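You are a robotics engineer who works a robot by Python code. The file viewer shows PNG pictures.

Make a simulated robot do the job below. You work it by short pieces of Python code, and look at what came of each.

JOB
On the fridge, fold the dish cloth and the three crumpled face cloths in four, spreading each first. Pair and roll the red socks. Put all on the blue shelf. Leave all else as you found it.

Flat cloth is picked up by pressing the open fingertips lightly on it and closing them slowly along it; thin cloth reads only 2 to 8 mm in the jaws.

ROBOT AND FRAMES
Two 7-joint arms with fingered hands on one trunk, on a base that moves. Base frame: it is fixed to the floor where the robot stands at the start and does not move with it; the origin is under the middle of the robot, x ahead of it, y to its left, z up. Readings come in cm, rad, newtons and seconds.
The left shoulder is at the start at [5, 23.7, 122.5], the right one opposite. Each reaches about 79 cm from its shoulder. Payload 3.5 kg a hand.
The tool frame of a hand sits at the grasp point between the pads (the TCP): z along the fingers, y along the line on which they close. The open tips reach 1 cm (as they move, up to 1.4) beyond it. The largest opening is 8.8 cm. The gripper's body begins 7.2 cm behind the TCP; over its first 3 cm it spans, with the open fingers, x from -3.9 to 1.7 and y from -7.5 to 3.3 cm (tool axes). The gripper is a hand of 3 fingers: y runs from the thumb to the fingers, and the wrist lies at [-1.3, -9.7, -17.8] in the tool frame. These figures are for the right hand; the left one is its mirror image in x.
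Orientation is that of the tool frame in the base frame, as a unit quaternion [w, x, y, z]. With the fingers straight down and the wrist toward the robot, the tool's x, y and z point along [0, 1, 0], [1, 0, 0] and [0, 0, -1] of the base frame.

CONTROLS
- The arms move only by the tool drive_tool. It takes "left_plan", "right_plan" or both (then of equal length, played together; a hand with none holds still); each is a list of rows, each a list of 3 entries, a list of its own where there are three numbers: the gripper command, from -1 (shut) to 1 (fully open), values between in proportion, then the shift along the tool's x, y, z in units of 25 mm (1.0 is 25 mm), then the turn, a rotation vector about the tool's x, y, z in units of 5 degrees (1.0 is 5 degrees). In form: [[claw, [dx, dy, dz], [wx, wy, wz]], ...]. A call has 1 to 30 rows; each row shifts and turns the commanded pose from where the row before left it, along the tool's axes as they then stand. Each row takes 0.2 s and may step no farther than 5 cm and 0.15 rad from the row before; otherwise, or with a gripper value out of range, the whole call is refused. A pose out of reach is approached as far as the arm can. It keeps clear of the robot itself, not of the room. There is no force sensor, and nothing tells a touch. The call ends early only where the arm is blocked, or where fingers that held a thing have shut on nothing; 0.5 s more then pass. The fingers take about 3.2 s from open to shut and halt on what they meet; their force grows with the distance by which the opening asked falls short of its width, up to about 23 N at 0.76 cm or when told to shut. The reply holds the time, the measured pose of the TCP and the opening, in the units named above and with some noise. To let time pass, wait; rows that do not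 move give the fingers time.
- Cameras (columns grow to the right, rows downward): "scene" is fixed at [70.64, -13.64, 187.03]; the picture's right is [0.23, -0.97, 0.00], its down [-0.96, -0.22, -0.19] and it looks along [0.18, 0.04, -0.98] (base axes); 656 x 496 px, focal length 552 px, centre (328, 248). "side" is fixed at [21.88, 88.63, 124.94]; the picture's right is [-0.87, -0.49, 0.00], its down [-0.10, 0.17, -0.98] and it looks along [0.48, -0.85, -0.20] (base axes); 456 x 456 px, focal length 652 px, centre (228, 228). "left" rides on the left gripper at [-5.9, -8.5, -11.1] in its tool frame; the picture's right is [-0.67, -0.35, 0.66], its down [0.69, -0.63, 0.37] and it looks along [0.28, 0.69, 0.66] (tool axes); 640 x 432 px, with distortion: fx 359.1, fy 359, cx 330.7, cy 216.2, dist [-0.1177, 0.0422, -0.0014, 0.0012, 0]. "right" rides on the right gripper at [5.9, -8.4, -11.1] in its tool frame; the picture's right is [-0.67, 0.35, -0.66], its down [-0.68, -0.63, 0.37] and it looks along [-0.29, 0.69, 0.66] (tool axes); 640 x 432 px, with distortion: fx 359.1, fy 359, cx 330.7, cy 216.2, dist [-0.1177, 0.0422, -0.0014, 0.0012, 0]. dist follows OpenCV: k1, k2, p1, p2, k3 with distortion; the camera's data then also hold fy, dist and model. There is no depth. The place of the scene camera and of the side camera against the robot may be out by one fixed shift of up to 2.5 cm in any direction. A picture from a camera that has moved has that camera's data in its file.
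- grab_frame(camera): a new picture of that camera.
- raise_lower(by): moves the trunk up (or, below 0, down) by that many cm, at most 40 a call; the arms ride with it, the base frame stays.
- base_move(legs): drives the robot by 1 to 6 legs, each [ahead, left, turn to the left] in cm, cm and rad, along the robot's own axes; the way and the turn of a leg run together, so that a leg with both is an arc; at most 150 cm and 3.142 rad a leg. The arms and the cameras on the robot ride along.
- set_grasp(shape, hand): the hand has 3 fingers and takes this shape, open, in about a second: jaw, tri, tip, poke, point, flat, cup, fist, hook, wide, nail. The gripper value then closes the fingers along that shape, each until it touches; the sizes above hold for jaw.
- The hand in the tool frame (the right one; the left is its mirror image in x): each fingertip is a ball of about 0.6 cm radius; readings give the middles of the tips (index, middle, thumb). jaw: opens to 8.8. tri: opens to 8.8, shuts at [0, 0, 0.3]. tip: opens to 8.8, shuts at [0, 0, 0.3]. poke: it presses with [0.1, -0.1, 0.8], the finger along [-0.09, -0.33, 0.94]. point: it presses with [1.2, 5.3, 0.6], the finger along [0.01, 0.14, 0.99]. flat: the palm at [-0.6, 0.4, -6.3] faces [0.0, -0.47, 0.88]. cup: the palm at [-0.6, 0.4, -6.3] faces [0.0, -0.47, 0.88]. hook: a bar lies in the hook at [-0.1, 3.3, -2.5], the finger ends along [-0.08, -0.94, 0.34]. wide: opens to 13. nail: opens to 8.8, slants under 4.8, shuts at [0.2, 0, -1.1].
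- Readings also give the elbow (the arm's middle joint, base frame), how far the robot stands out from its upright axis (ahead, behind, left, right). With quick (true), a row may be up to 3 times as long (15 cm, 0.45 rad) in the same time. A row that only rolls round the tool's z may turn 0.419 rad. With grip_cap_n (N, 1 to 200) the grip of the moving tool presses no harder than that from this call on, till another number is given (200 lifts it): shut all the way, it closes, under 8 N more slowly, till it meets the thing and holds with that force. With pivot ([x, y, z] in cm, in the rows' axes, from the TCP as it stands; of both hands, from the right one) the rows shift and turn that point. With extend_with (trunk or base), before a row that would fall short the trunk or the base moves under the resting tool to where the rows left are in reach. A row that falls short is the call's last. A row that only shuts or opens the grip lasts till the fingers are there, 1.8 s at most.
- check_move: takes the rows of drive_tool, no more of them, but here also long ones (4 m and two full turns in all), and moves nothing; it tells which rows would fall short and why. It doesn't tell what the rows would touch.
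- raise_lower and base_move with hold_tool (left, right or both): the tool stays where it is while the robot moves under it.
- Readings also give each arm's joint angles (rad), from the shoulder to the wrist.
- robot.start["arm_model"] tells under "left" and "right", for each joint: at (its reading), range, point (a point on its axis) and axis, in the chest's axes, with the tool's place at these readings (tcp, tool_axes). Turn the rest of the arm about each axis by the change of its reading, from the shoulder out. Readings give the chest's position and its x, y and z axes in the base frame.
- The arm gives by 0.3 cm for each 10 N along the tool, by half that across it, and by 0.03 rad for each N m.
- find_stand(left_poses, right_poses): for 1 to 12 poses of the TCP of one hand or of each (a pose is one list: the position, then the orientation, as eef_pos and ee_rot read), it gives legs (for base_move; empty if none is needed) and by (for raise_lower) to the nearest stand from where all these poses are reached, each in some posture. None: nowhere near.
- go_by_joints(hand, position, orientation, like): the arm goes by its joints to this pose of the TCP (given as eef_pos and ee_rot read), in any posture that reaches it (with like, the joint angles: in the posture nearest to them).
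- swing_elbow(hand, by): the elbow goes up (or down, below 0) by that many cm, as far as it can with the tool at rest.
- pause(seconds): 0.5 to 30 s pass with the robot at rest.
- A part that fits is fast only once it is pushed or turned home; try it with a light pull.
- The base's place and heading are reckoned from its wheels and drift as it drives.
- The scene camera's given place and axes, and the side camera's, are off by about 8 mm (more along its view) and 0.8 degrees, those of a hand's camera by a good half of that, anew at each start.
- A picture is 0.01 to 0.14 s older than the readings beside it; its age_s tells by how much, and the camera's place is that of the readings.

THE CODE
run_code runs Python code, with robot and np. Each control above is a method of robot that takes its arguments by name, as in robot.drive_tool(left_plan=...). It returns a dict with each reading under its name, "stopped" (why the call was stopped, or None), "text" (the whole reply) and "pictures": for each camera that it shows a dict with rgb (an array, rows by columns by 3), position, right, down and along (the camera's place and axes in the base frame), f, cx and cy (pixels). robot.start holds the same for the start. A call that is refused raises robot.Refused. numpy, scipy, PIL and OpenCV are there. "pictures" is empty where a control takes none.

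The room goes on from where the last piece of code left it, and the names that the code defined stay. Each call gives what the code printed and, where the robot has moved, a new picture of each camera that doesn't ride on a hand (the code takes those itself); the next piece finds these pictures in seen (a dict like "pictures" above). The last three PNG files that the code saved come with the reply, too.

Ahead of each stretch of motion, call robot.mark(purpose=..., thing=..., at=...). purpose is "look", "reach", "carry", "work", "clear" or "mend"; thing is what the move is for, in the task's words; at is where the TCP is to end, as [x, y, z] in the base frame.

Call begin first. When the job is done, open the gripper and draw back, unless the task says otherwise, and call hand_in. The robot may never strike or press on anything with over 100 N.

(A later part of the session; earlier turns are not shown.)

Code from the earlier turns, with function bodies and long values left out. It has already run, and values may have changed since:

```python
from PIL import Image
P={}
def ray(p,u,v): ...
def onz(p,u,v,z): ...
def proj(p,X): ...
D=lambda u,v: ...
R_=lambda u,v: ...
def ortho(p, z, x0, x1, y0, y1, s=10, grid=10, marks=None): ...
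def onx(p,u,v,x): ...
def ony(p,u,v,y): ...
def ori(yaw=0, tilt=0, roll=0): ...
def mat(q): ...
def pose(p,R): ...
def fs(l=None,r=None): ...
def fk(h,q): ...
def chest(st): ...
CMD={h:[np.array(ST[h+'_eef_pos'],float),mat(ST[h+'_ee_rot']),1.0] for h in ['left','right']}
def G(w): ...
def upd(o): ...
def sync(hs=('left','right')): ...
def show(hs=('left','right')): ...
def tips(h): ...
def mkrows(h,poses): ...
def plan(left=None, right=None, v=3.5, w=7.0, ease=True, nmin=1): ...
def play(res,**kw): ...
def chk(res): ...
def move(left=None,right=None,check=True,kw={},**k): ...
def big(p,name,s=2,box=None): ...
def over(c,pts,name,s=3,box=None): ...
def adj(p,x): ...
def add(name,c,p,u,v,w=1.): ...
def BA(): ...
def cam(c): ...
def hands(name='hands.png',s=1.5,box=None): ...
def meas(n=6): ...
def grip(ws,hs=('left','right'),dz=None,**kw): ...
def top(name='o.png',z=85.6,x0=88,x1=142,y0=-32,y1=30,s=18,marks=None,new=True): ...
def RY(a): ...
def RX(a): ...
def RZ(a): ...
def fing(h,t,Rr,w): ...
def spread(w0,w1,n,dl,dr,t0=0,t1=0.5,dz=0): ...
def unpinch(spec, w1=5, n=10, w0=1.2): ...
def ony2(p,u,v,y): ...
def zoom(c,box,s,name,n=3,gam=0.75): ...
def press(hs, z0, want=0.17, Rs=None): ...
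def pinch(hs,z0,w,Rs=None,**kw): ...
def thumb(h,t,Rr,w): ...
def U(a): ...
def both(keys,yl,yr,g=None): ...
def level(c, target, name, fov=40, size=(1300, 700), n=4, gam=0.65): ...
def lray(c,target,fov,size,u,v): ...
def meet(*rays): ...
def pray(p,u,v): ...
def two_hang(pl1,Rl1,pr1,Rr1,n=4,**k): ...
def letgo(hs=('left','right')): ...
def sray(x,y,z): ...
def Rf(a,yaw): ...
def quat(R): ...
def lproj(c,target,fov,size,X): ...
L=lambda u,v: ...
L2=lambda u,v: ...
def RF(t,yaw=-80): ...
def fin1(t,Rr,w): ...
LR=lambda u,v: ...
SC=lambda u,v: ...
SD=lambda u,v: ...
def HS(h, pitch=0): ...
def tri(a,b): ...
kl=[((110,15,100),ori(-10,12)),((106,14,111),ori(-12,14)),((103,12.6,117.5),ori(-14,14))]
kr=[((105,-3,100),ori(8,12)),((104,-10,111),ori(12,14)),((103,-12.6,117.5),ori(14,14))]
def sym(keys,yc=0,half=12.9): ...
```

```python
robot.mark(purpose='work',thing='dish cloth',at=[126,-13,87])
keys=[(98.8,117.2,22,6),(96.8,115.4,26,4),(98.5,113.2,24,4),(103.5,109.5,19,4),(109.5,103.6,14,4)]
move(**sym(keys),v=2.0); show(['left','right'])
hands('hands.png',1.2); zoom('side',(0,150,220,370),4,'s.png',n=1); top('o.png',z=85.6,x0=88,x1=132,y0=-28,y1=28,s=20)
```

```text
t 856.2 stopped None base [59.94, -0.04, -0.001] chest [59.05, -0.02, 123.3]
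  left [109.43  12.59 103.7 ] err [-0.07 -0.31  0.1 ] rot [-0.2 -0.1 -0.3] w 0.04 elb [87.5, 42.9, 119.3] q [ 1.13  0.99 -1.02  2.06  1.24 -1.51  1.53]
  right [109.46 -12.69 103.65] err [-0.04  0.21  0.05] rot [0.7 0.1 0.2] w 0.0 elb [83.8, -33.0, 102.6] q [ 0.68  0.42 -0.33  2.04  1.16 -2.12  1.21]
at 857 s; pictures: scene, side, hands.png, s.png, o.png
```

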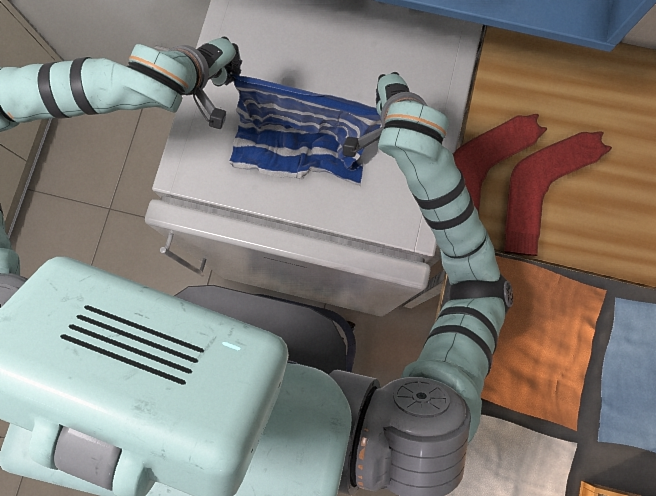

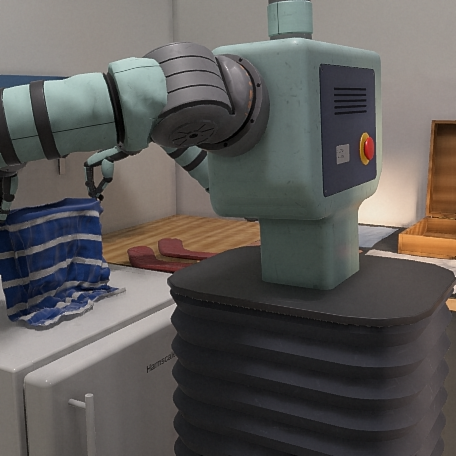

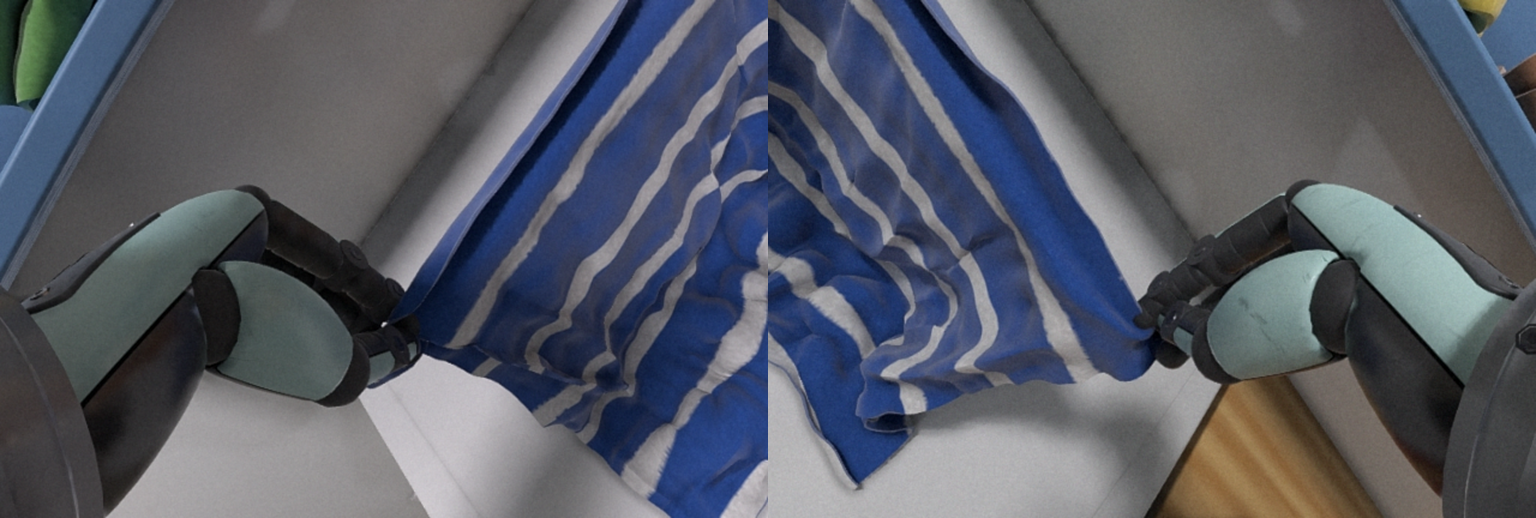

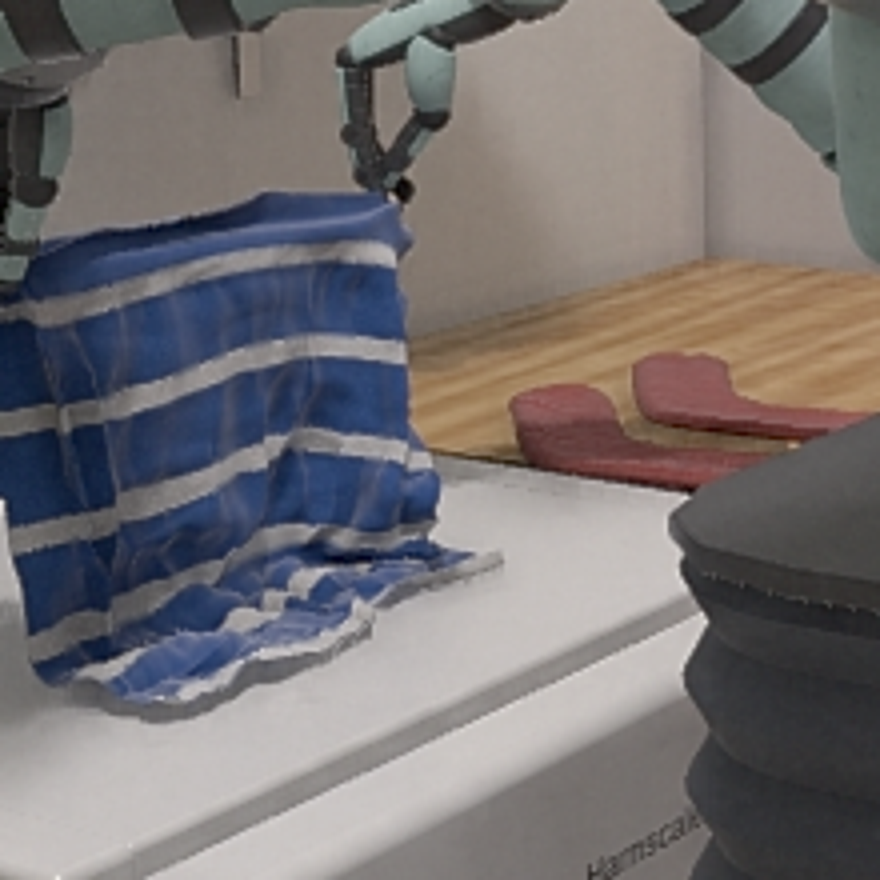

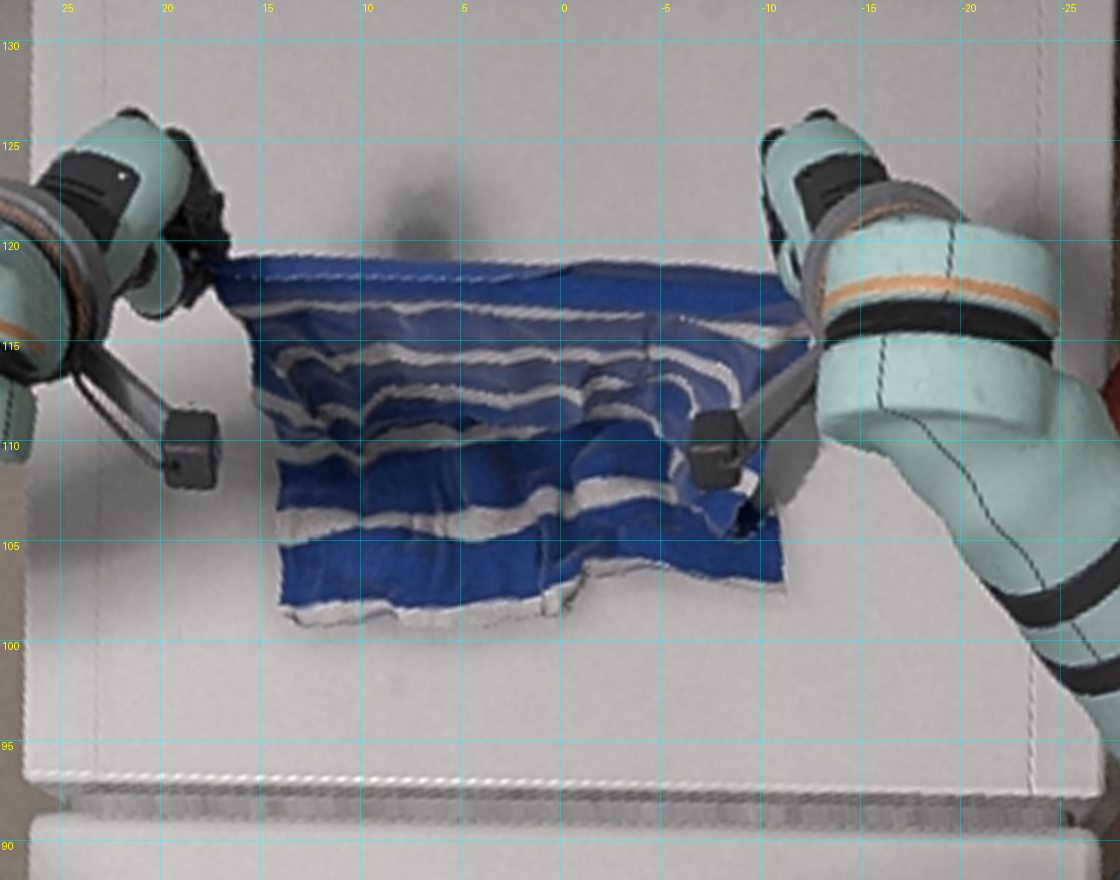

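```python
keys=[(116.5,97.6,8,6),(123,92,2,9),(127.6,88.6,-2,12),(129.6,87.2,-4,13)]
res=plan(**sym(keys,half=12.7),v=2.0)
if chk(res): play(res)
show(['left','right'])
hands('hands.png',1.2); zoom('side',(0,200,220,370),4,'s.png',n=1); top('o.png',z=85.6,x0=88,x1=138,y0=-28,y1=28,s=20)
```

```text
t 860.3 stopped None base [59.93, -0.04, -0.001] chest [59.15, -0.04, 123.34]
  left [129.75  12.32  87.32] err [ 0.15 -0.38  0.12] rot [-0.3 -0.  -0.3] w 0.0 elb [91.9, 26.1, 111.4] q [ 1.14  0.36 -1.13  0.76  0.62 -0.84  1.36]
  right [129.7  -12.37  87.28] err [0.1  0.33 0.08] rot [ 0.6 -0.1 -0.3] w 0.0 elb [89.6, -23.7, 107.4] q [ 0.99  0.2  -0.55  0.75  0.3  -0.9   1.04]
at 860 s; pictures: scene, side, hands.png, s.png, o.png
```

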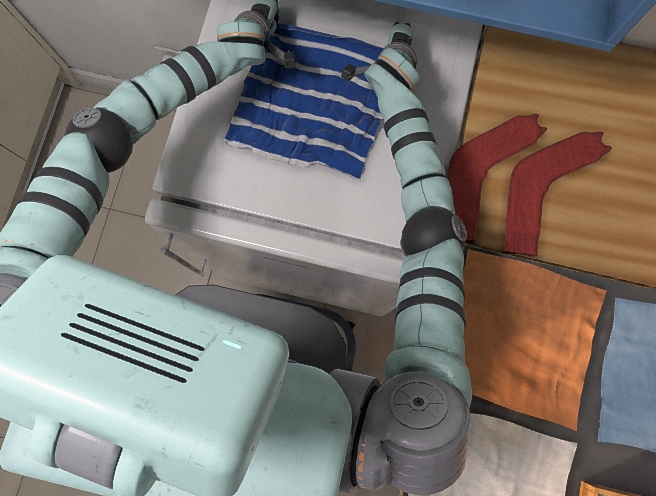

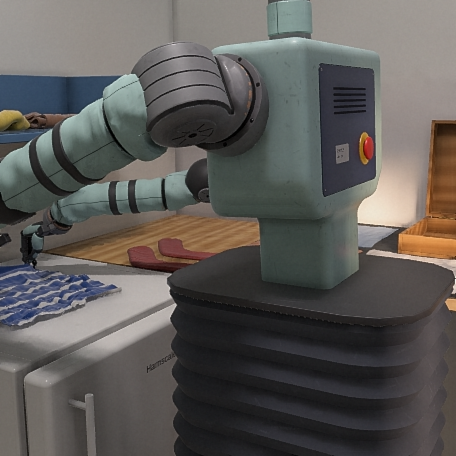

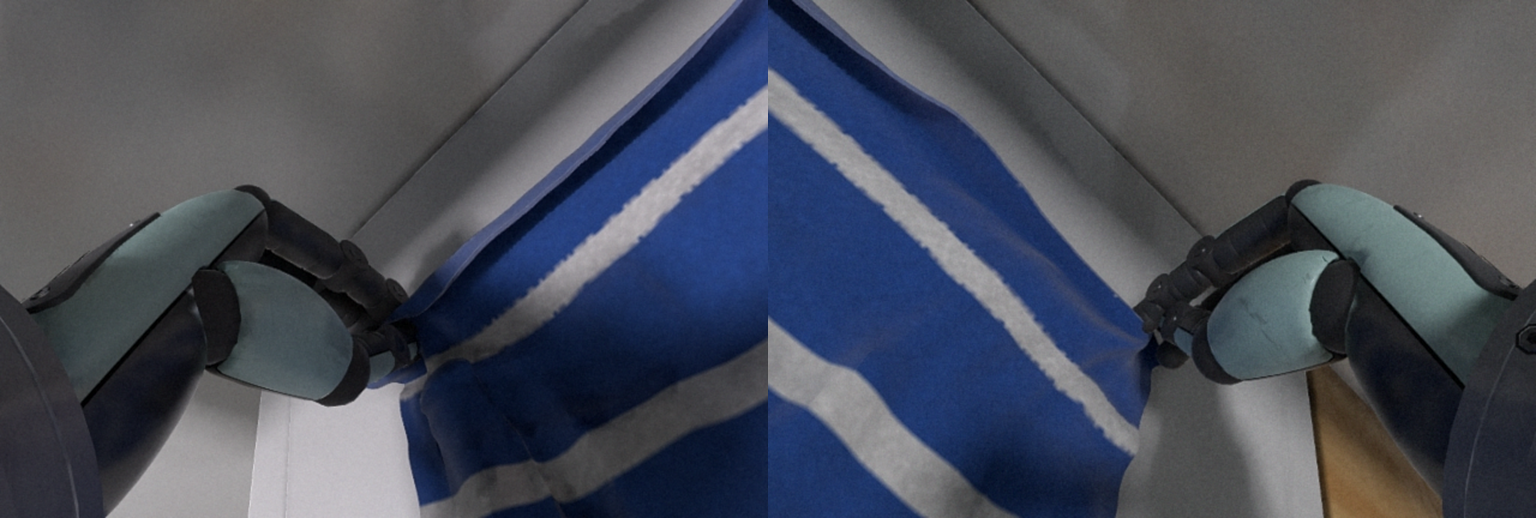

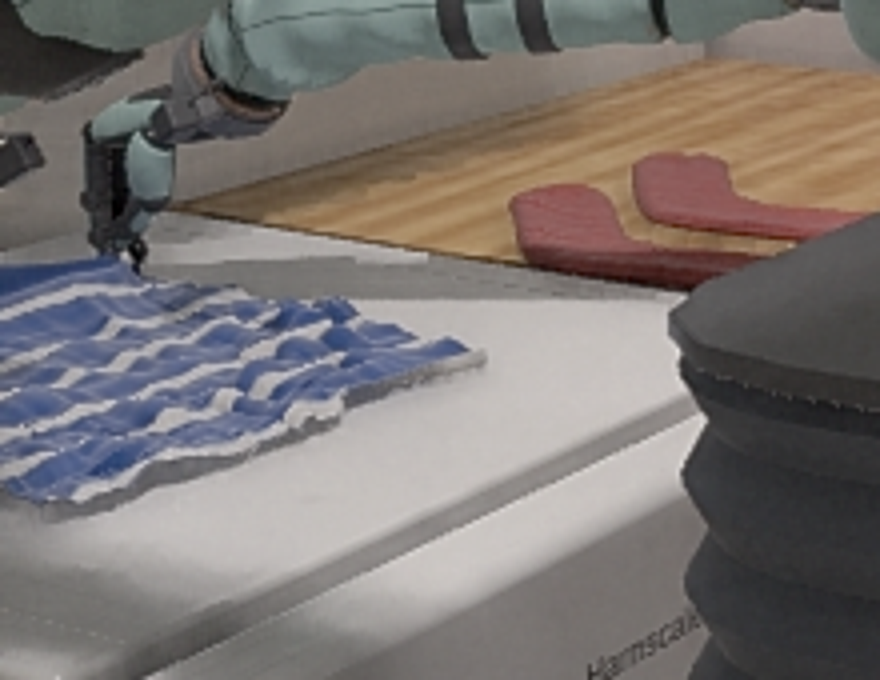

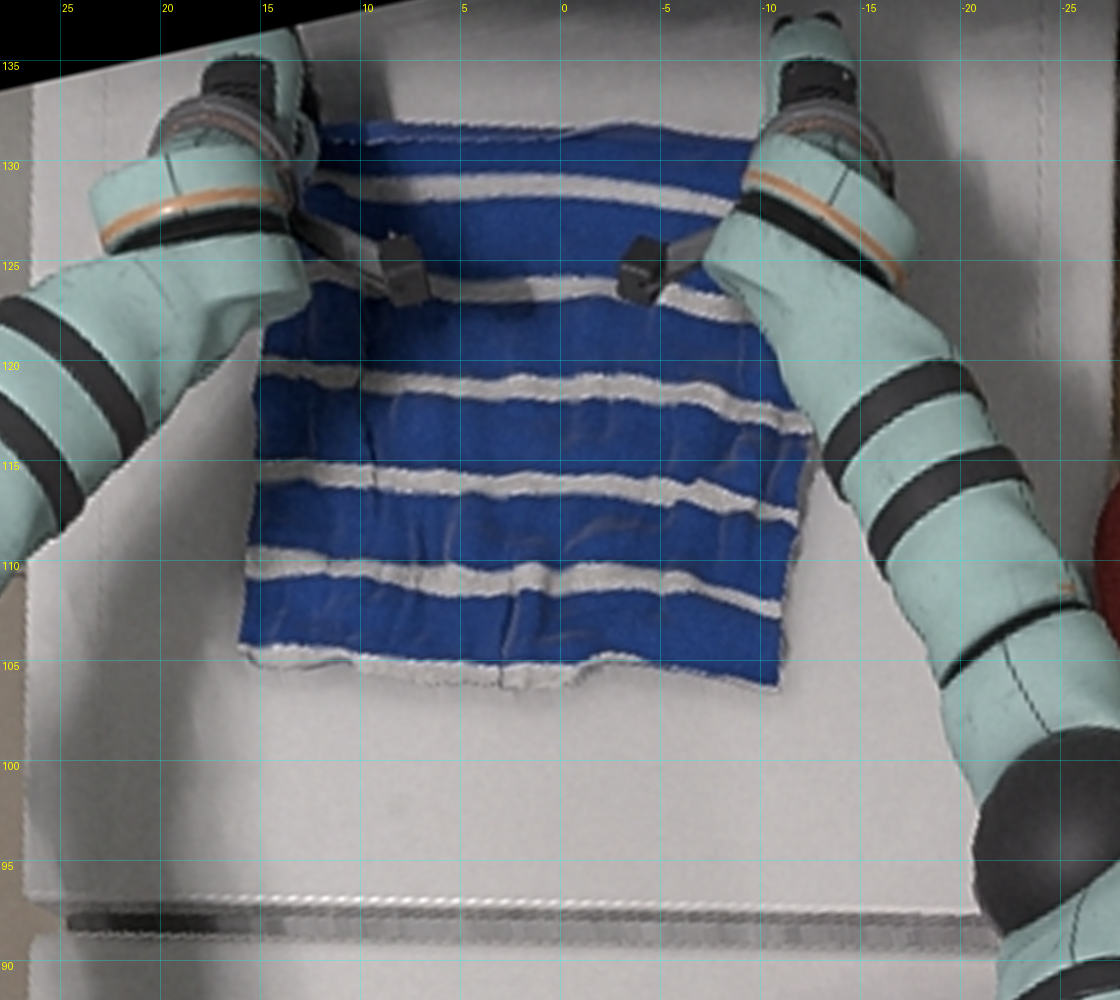

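```python
robot.mark(purpose='clear',thing='dish cloth',at=[118,-11,92])
res={}
for h in ['left','right']:
    p,Rr_,g=CMD[h]; s=1 if h=='left' else -1
    res[h]=[(p+[0,0,-0.3],Rr_,g)]+[(p+[0.07*i,0,-0.3+0.04*i],Rr_,G(0.6+0.5*i)) for i in range(1,7)]+[(p+[0.4,0.6*s,0.6],Rr_,G(3.6)),(p+[0.2,1.2*s,1.8],Rr_,G(3.6))]
if chk(res): play(res)
move(left=[((127,15,91.5),ori(0,10),G(4.4)),((119,16,93),ori(-4,3))],right=[((127,-15,91.5),ori(0,10),G(4.4)),((118,-15,93),ori(0,3))],v=3)
show(['left','right'])
hands('hands.png',1.2); top('o.png',z=85.6,x0=95,x1=140,y0=-25,y1=28,s=22)
a=ortho(P['left'],85.5,100,138,-18,22,20,grid=5); b=ortho(P['right'],85.5,100,138,-18,22,20,grid=5)
Image.fromarray(np.hstack([np.array(a),np.array(b)])).save('o2.png')
```

```text
t 867.0 stopped None base [59.94, -0.04, -0.001] chest [59.12, -0.03, 123.34]
  left [119.01  15.99  92.93] err [ 0.01 -0.01 -0.07] rot [-0.1 -0.1 -0.1] w 4.26 elb [88.7, 38.9, 114.1] q [ 1.05  0.79 -1.1   1.55  0.99 -1.23  1.38]
  right [118.09 -15.01  92.88] err [ 0.09 -0.01 -0.12] rot [-0.  -0.1  0.1] w 4.1 elb [83.9, -31.0, 102.0] q [ 0.69  0.36 -0.41  1.56  0.71 -1.63  1.08]
at 867 s; pictures: scene, side, hands.png, o.png, o2.png
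```

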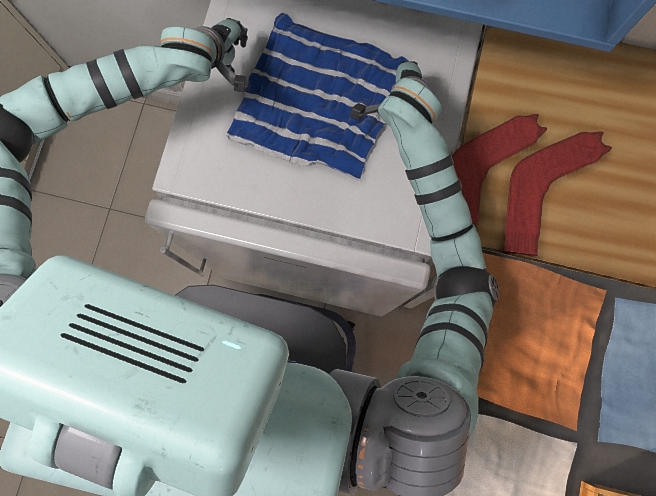

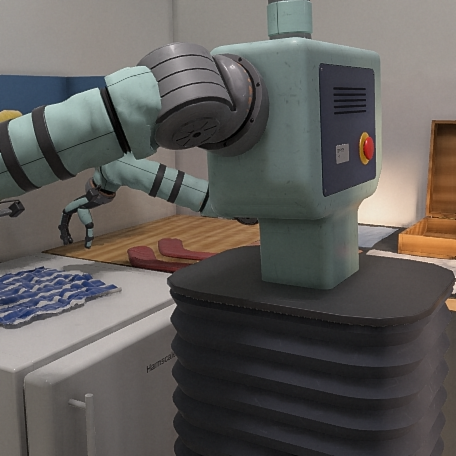

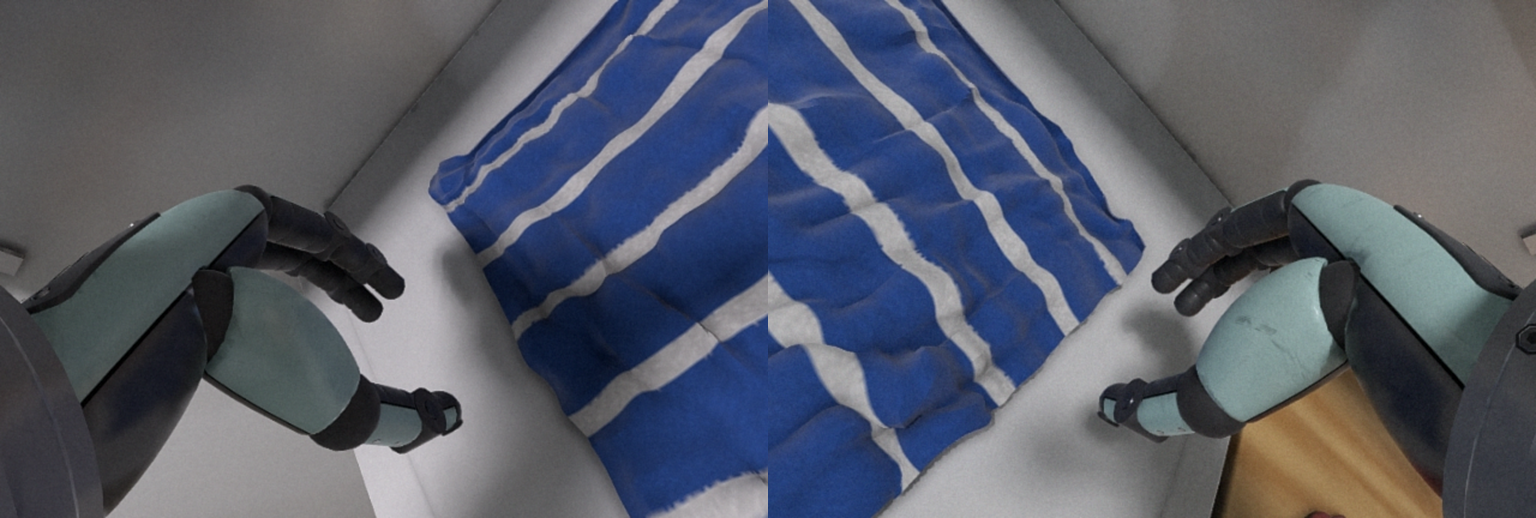

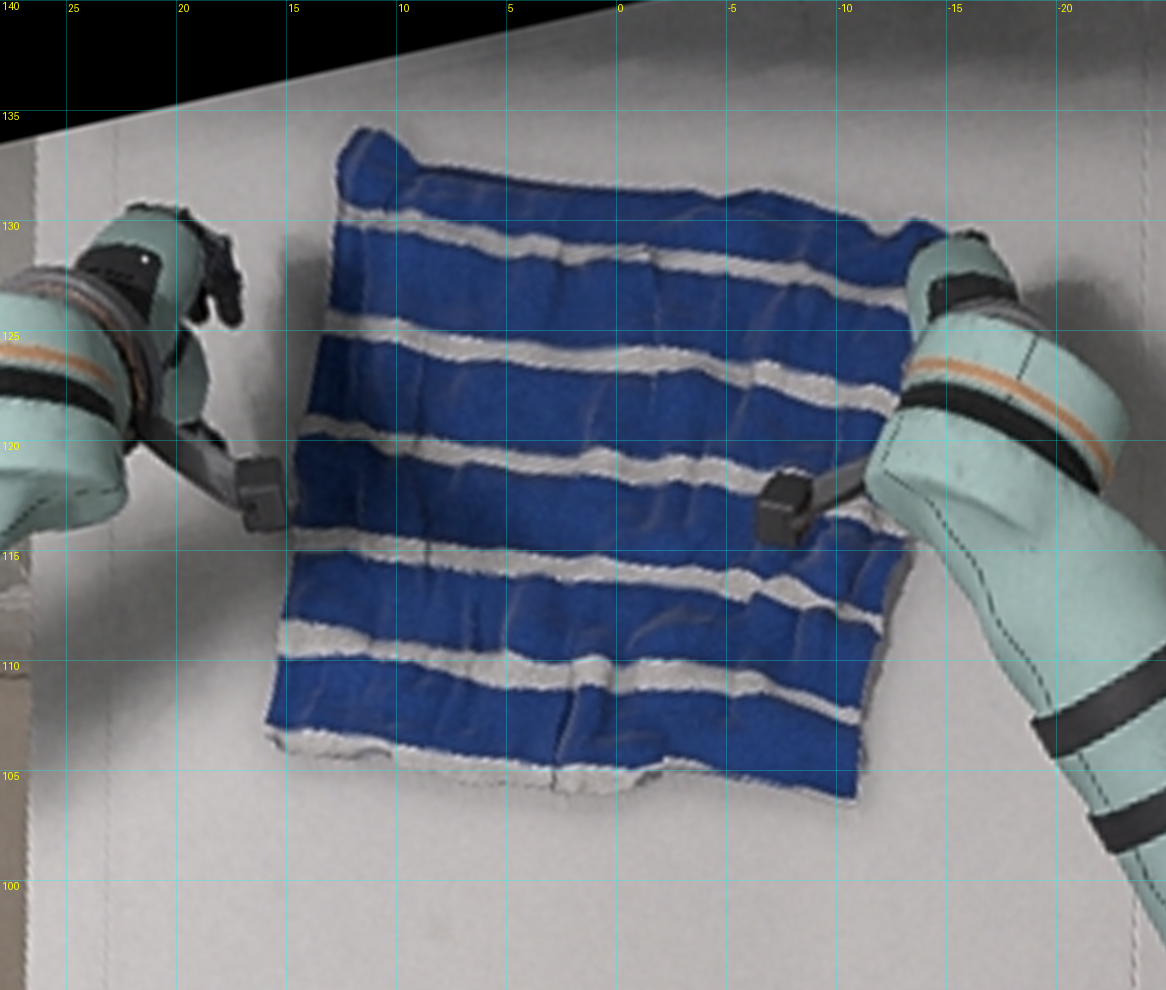

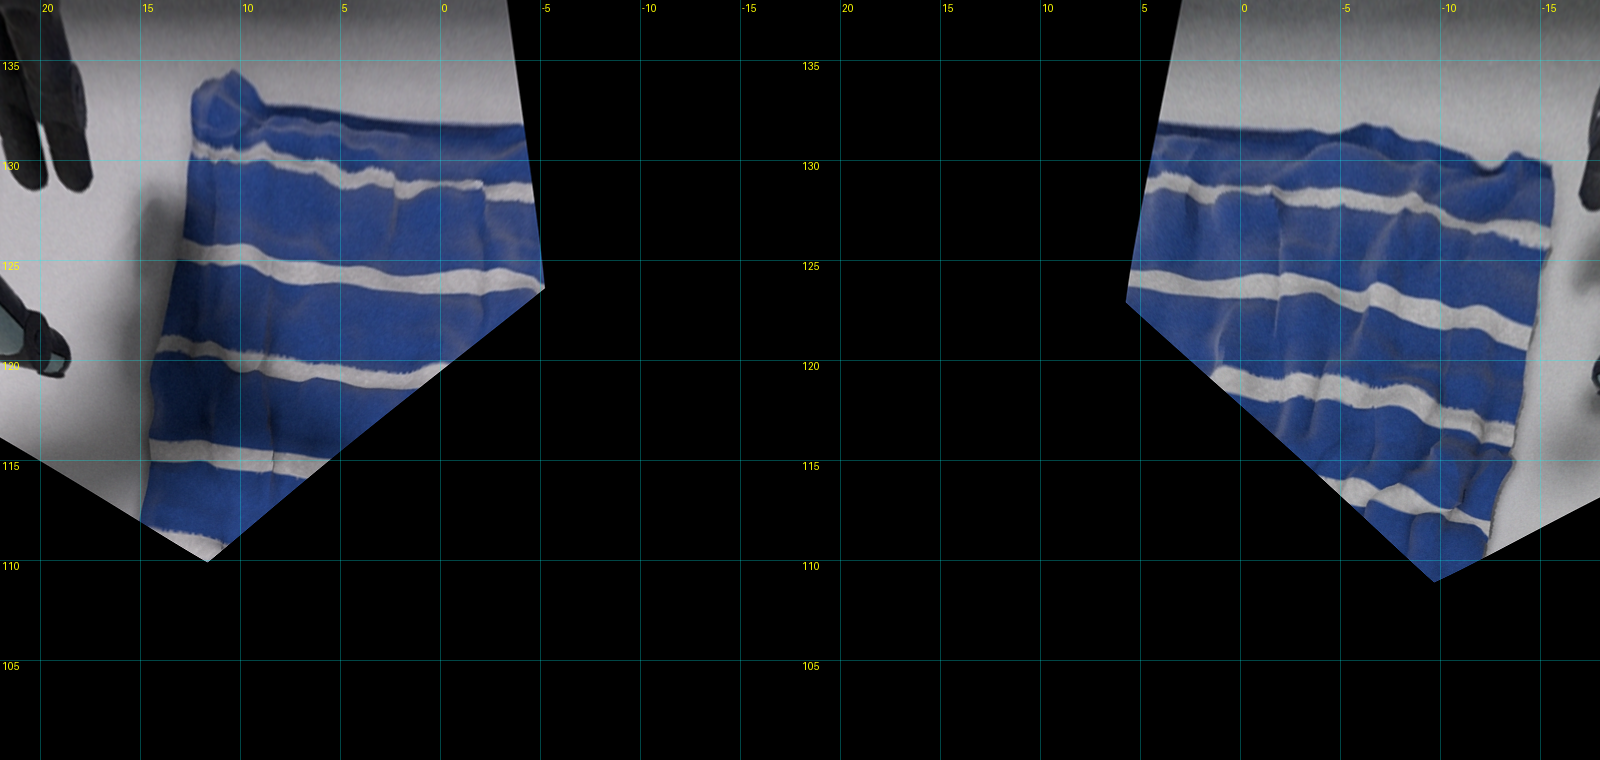

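```python
robot.mark(purpose='reach',thing='dish cloth',at=[116.6,-11.6,86.2])
Rl=ori(-8.5,1.5); Rr=ori(-8.5,1.5)
move(left=[((120,12.6,89.5),Rl,G(4.4)),((120.2,12.0,87.2),Rl)],right=[((116.8,-12.2,89.5),Rr,G(4.4)),((116.6,-11.6,87.2),Rr)],v=2)
dz=press(['left','right'],86.2)
grip([4.0,3.6,3.2,2.8,2.4,2.0],dz=dz); show(['left','right'])
hands('hands.png',2.0,box=(120,100,520,432))
```

```text
press {'left': (86.27, np.float64(0.07)), 'right': (86.19, np.float64(-0.01))}
  press {'left': (86.21, np.float64(0.21)), 'right': (86.08, np.float64(0.08))}
  press {'left': (86.21, np.float64(0.21)), 'right': (86.06, np.float64(0.26))}
  tips left [[122.94, 11.04, 85.99], [123.16, 12.55, 85.88], [117.4, 12.38, 85.84]]
  tips right [[119.39, -11.31, 85.72], [119.19, -12.84, 85.89], [113.84, -11.13, 85.74]]
t 873.0 stopped None base [59.94, -0.04, -0.001] chest [59.11, -0.03, 123.34]
  left [120.24  11.96  86.06] err [ 0.04 -0.04  0.  ] rot [ 0.  -0.   0.1] w 1.76 elb [89.7, 33.8, 110.7] q [ 1.03  0.59 -1.15  1.28  0.9  -1.05  1.22]
  right [116.61 -11.53  85.81] err [ 0.01  0.07 -0.11] rot [-0.1 -0.1  0.1] w 1.68 elb [82.5, -27.4, 100.0] q [ 0.64  0.23 -0.51  1.42  0.47 -1.55  1.26]
at 873 s; pictures: scene, side, hands.png
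```

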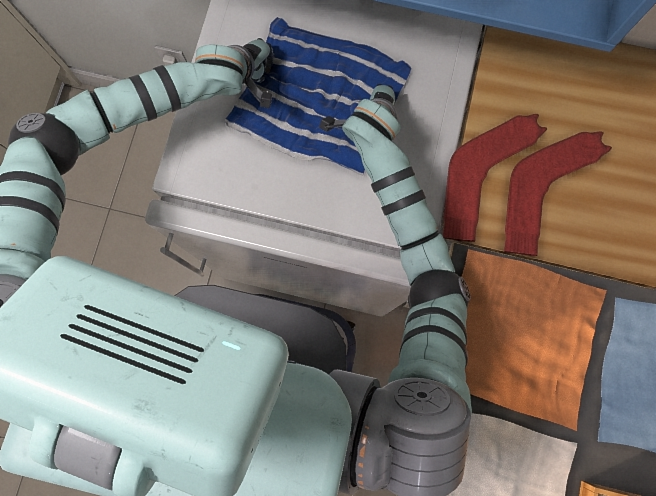

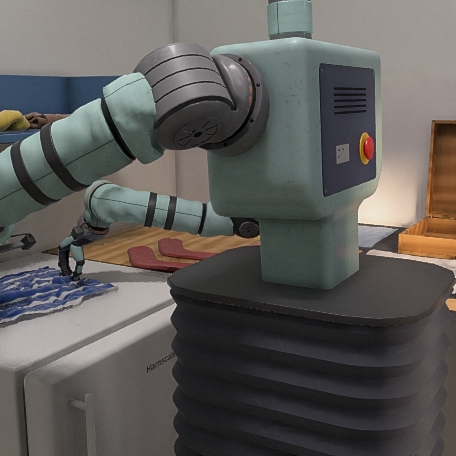

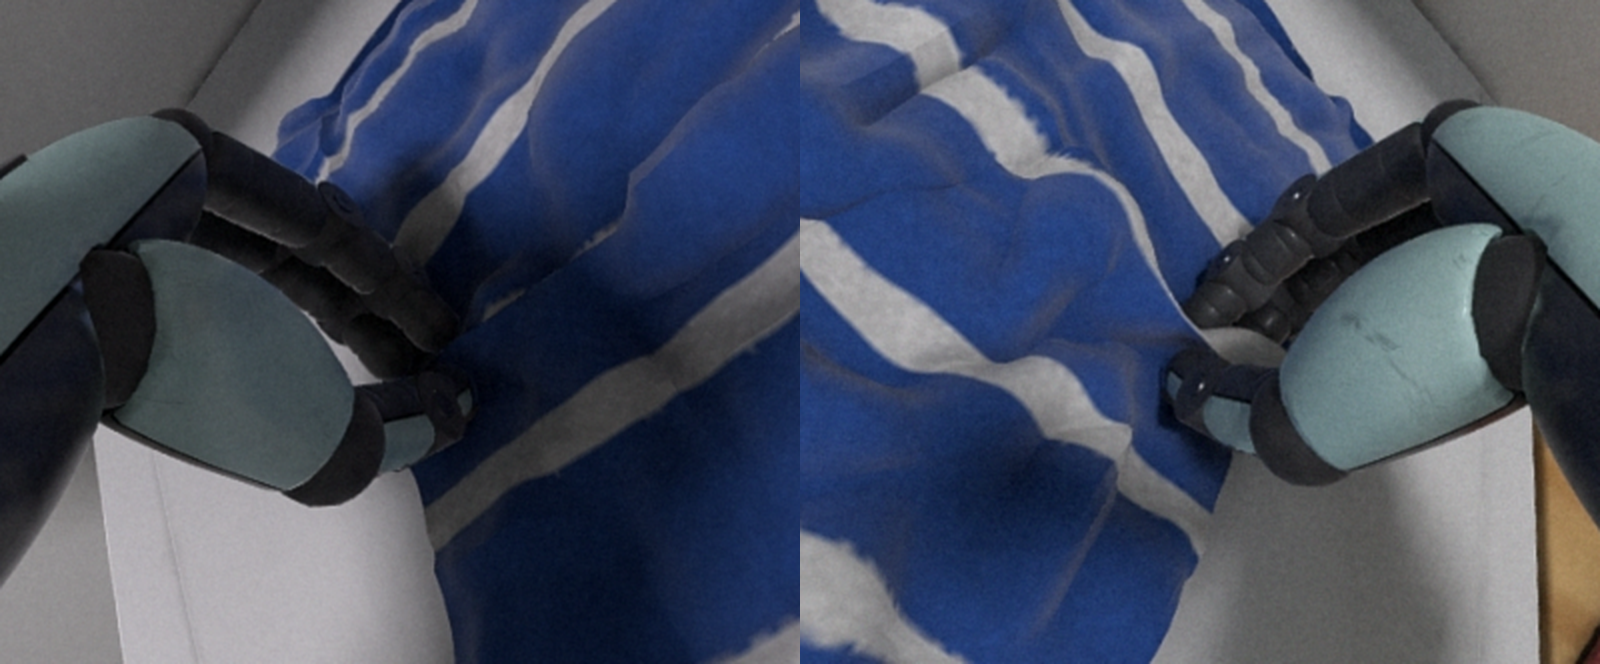

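```python
robot.mark(purpose='work',thing='dish cloth',at=[116,-11,101])
grip([1.6,1.2,0,0]); show(['left','right'])
def pair(keys,half,dzr=0):
    L=[];R_=[]
    for cx,cy,z,hd,t,al,ar in keys:
        n=np.array([-np.sin(np.radians(hd)),np.cos(np.radians(hd)),0]); c=np.array([cx,cy,z])
        L.append((c+half*n,ori(hd+al,t))); R_.append((c-half*n+[0,0,dzr],ori(hd+ar,t)))
    return dict(left=L,right=R_)
k1=[(118.2,0.2,90,-8.5,8,0,0),(117,0.5,96,-7,20,0,0),(115.5,1.5,101.5,-3,32,0,0)]
move(**pair(k1,11.9),v=2.2); show(['left','right'])
hands('hands.png',1.2); zoom('side',(0,170,160,330),6,'s.png',n=1); top('o.png',z=92,x0=95,x1=135,y0=-25,y1=28,s=22)
```

```text
t 875.4 stopped None base [59.94, -0.04, -0.001] chest [58.95, -0.04, 123.35]
  left [120.2   11.95  86.31] err [ 0.   -0.05  0.25] rot [-0.1 -0.1 -0.1] w 0.0 elb [89.8, 33.79, 110.8] q [ 1.03  0.59 -1.15  1.28  0.9  -1.05  1.22]
  right [116.54 -11.53  85.94] err [-0.06  0.07  0.02] rot [ 0.  -0.2  0.1] w 0.5 elb [82.5, -27.4, 100.0] q [ 0.64  0.23 -0.51  1.42  0.47 -1.55  1.26]
t 878.5 stopped None base [59.94, -0.04, -0.001] chest [59.04, -0.02, 123.33]
  left [116.16  13.38 101.43] err [ 0.04 -0.   -0.07] rot [-0.2 -0.   0.2] w 0.0 elb [85.3, 41.1, 110.6] q [ 0.86  0.83 -0.97  1.98  0.38 -1.42  1.74]
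  right [114.81 -10.37 101.43] err [-0.07  0.01 -0.07] rot [ 0.4  0.1 -0. ] w 0.34 elb [80.8, -31.4, 99.6] q [ 0.57  0.36 -0.59  1.96  0.18 -1.57  1.35]
at 880 s; pictures: scene, side, hands.png, s.png, o.png
```

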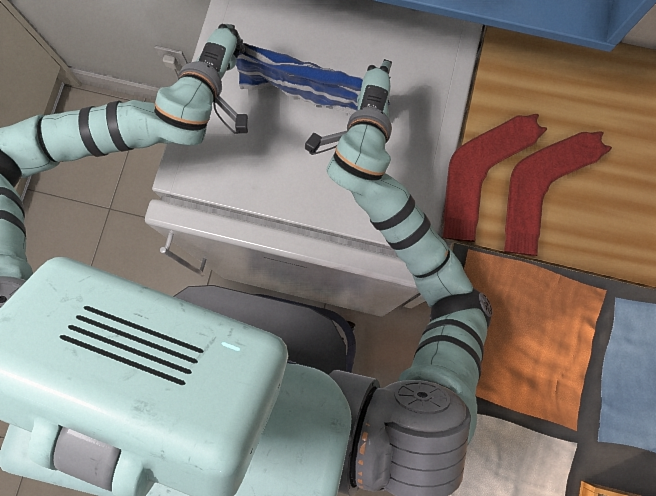

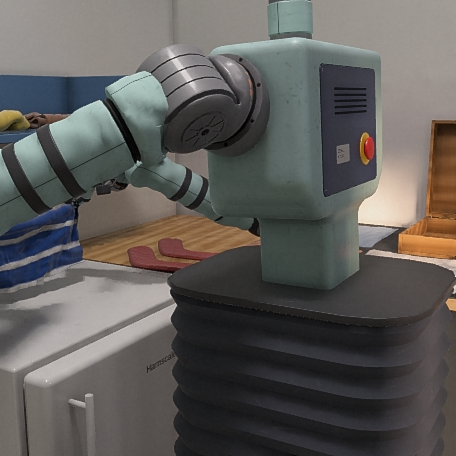

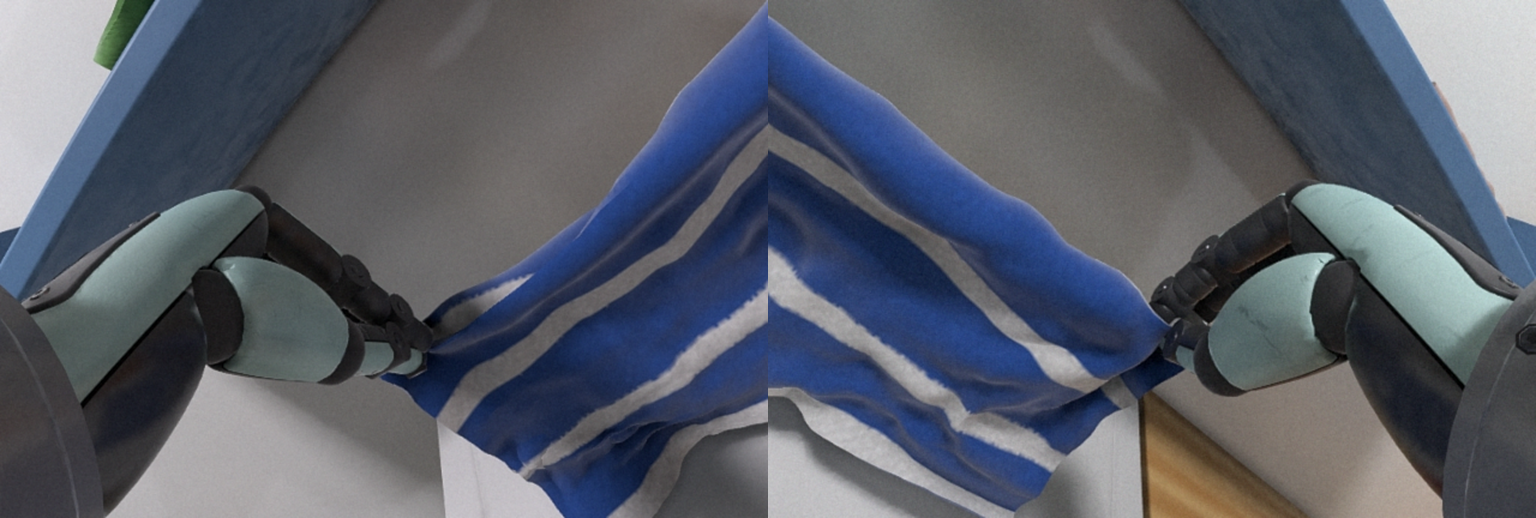

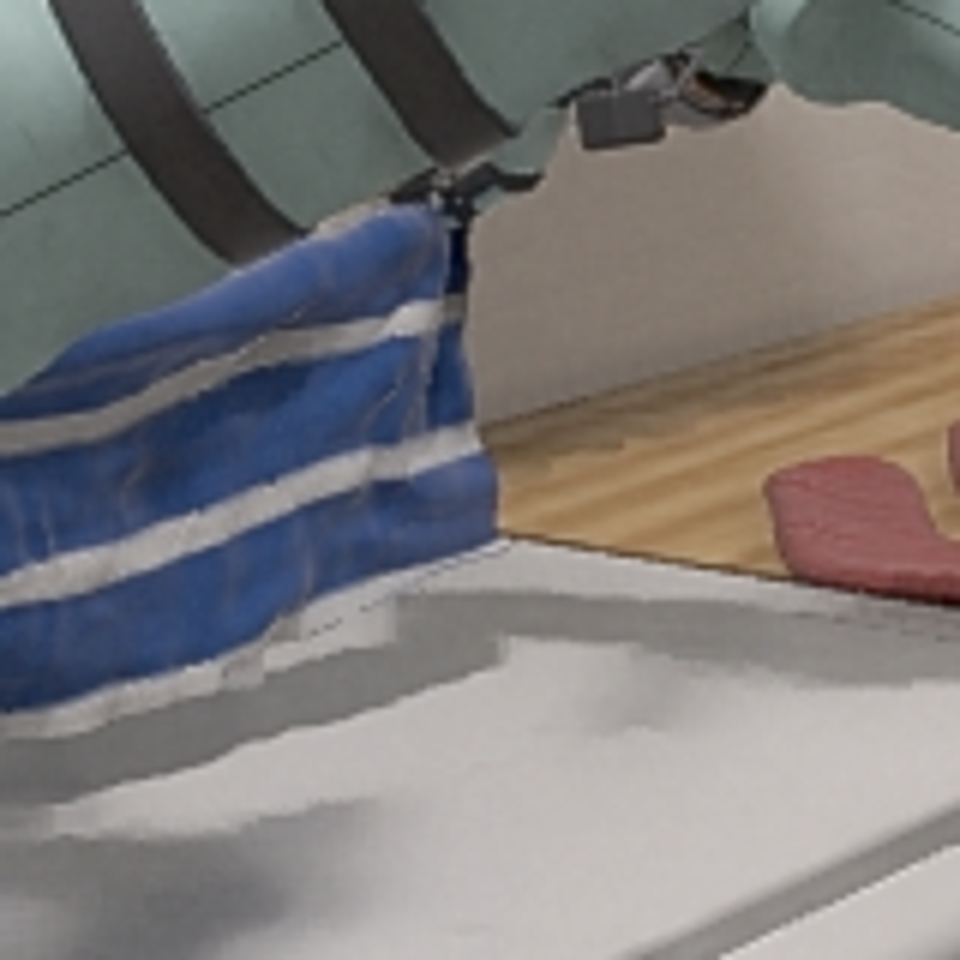

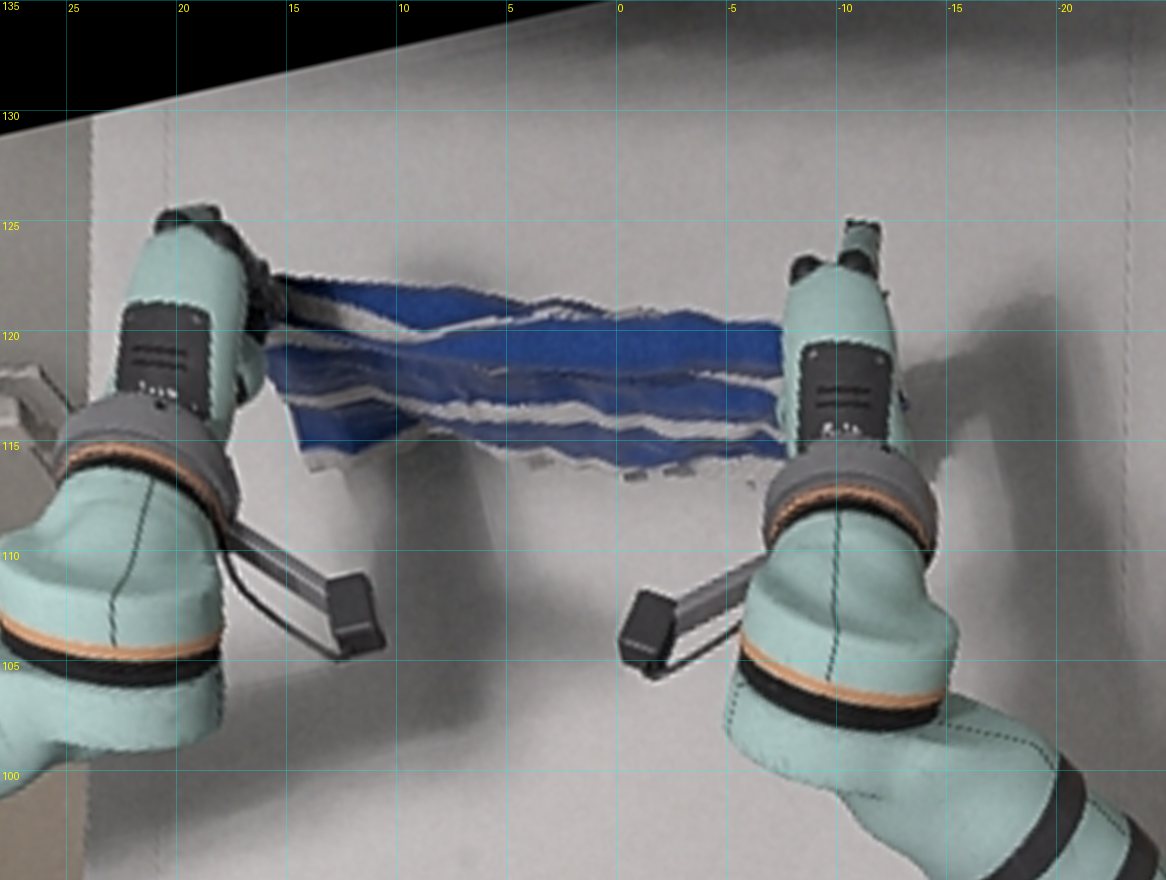

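```python
hd=42; u=np.array([np.cos(np.radians(hd)),np.sin(np.radians(hd))]); E=np.array([108.6,3.0])
k2=[(117.5,7,101.5,18,40,-6,0),(*(E+16.8*u),101.0,hd,45,-14,-2)]
k3=[(*(E+d*u),z,hd,t,-14,ar) for d,z,t,ar in [(15,98.7,44,-2),(12.5,96.8,42,0),(9.5,94.4,40,2),(6,91.6,38,4),(2.8,89,37,5),(0.8,87.7,36,5),(0,87.1,36,5)]]
print(chk(plan(**pair(k2+k3,11.9),v=2)))
```

```text
True
at 883 s; pictures: scene, side
```

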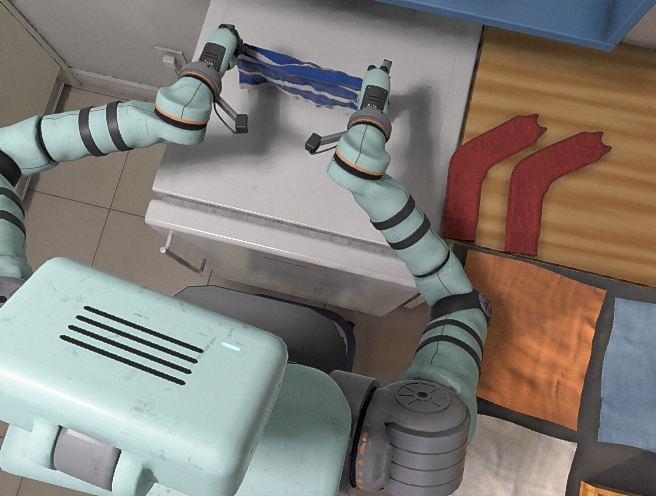

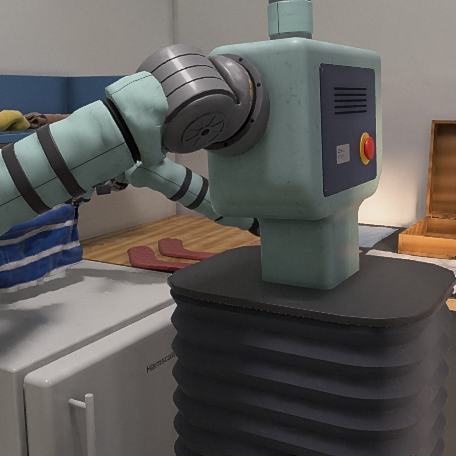

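```python
robot.mark(purpose='work',thing='dish cloth',at=[116.6,-5.8,87.1])
ok=move(**pair(k2+k3,11.85),v=2.0,w=5); show(['left','right'])
hands('hands.png',1.2); zoom('side',(0,200,160,350),6,'s.png',n=1); top('o.png',z=85.8,x0=90,x1=138,y0=-20,y1=30,s=22)
```

```text
t 888.5 stopped None base [59.94, -0.04, -0.001] chest [58.99, -0.11, 123.3]
  left [100.75  11.67  87.07] err [ 0.08 -0.14 -0.03] rot [-0.  -0.   0.1] w 0.0 elb [72.9, 30.8, 95.4] q [ 0.33  0.34 -1.08  1.88 -0.15 -2.15  2.25]
  right [116.51  -5.7   87.03] err [-0.02  0.11 -0.07] rot [ 0.3 -0.   0.2] w 0.32 elb [84.5, -37.6, 106.0] q [ 0.78  0.66 -1.09  1.35  0.04  0.02  0.94]
at 889 s; pictures: scene, side, hands.png, s.png, o.png
```

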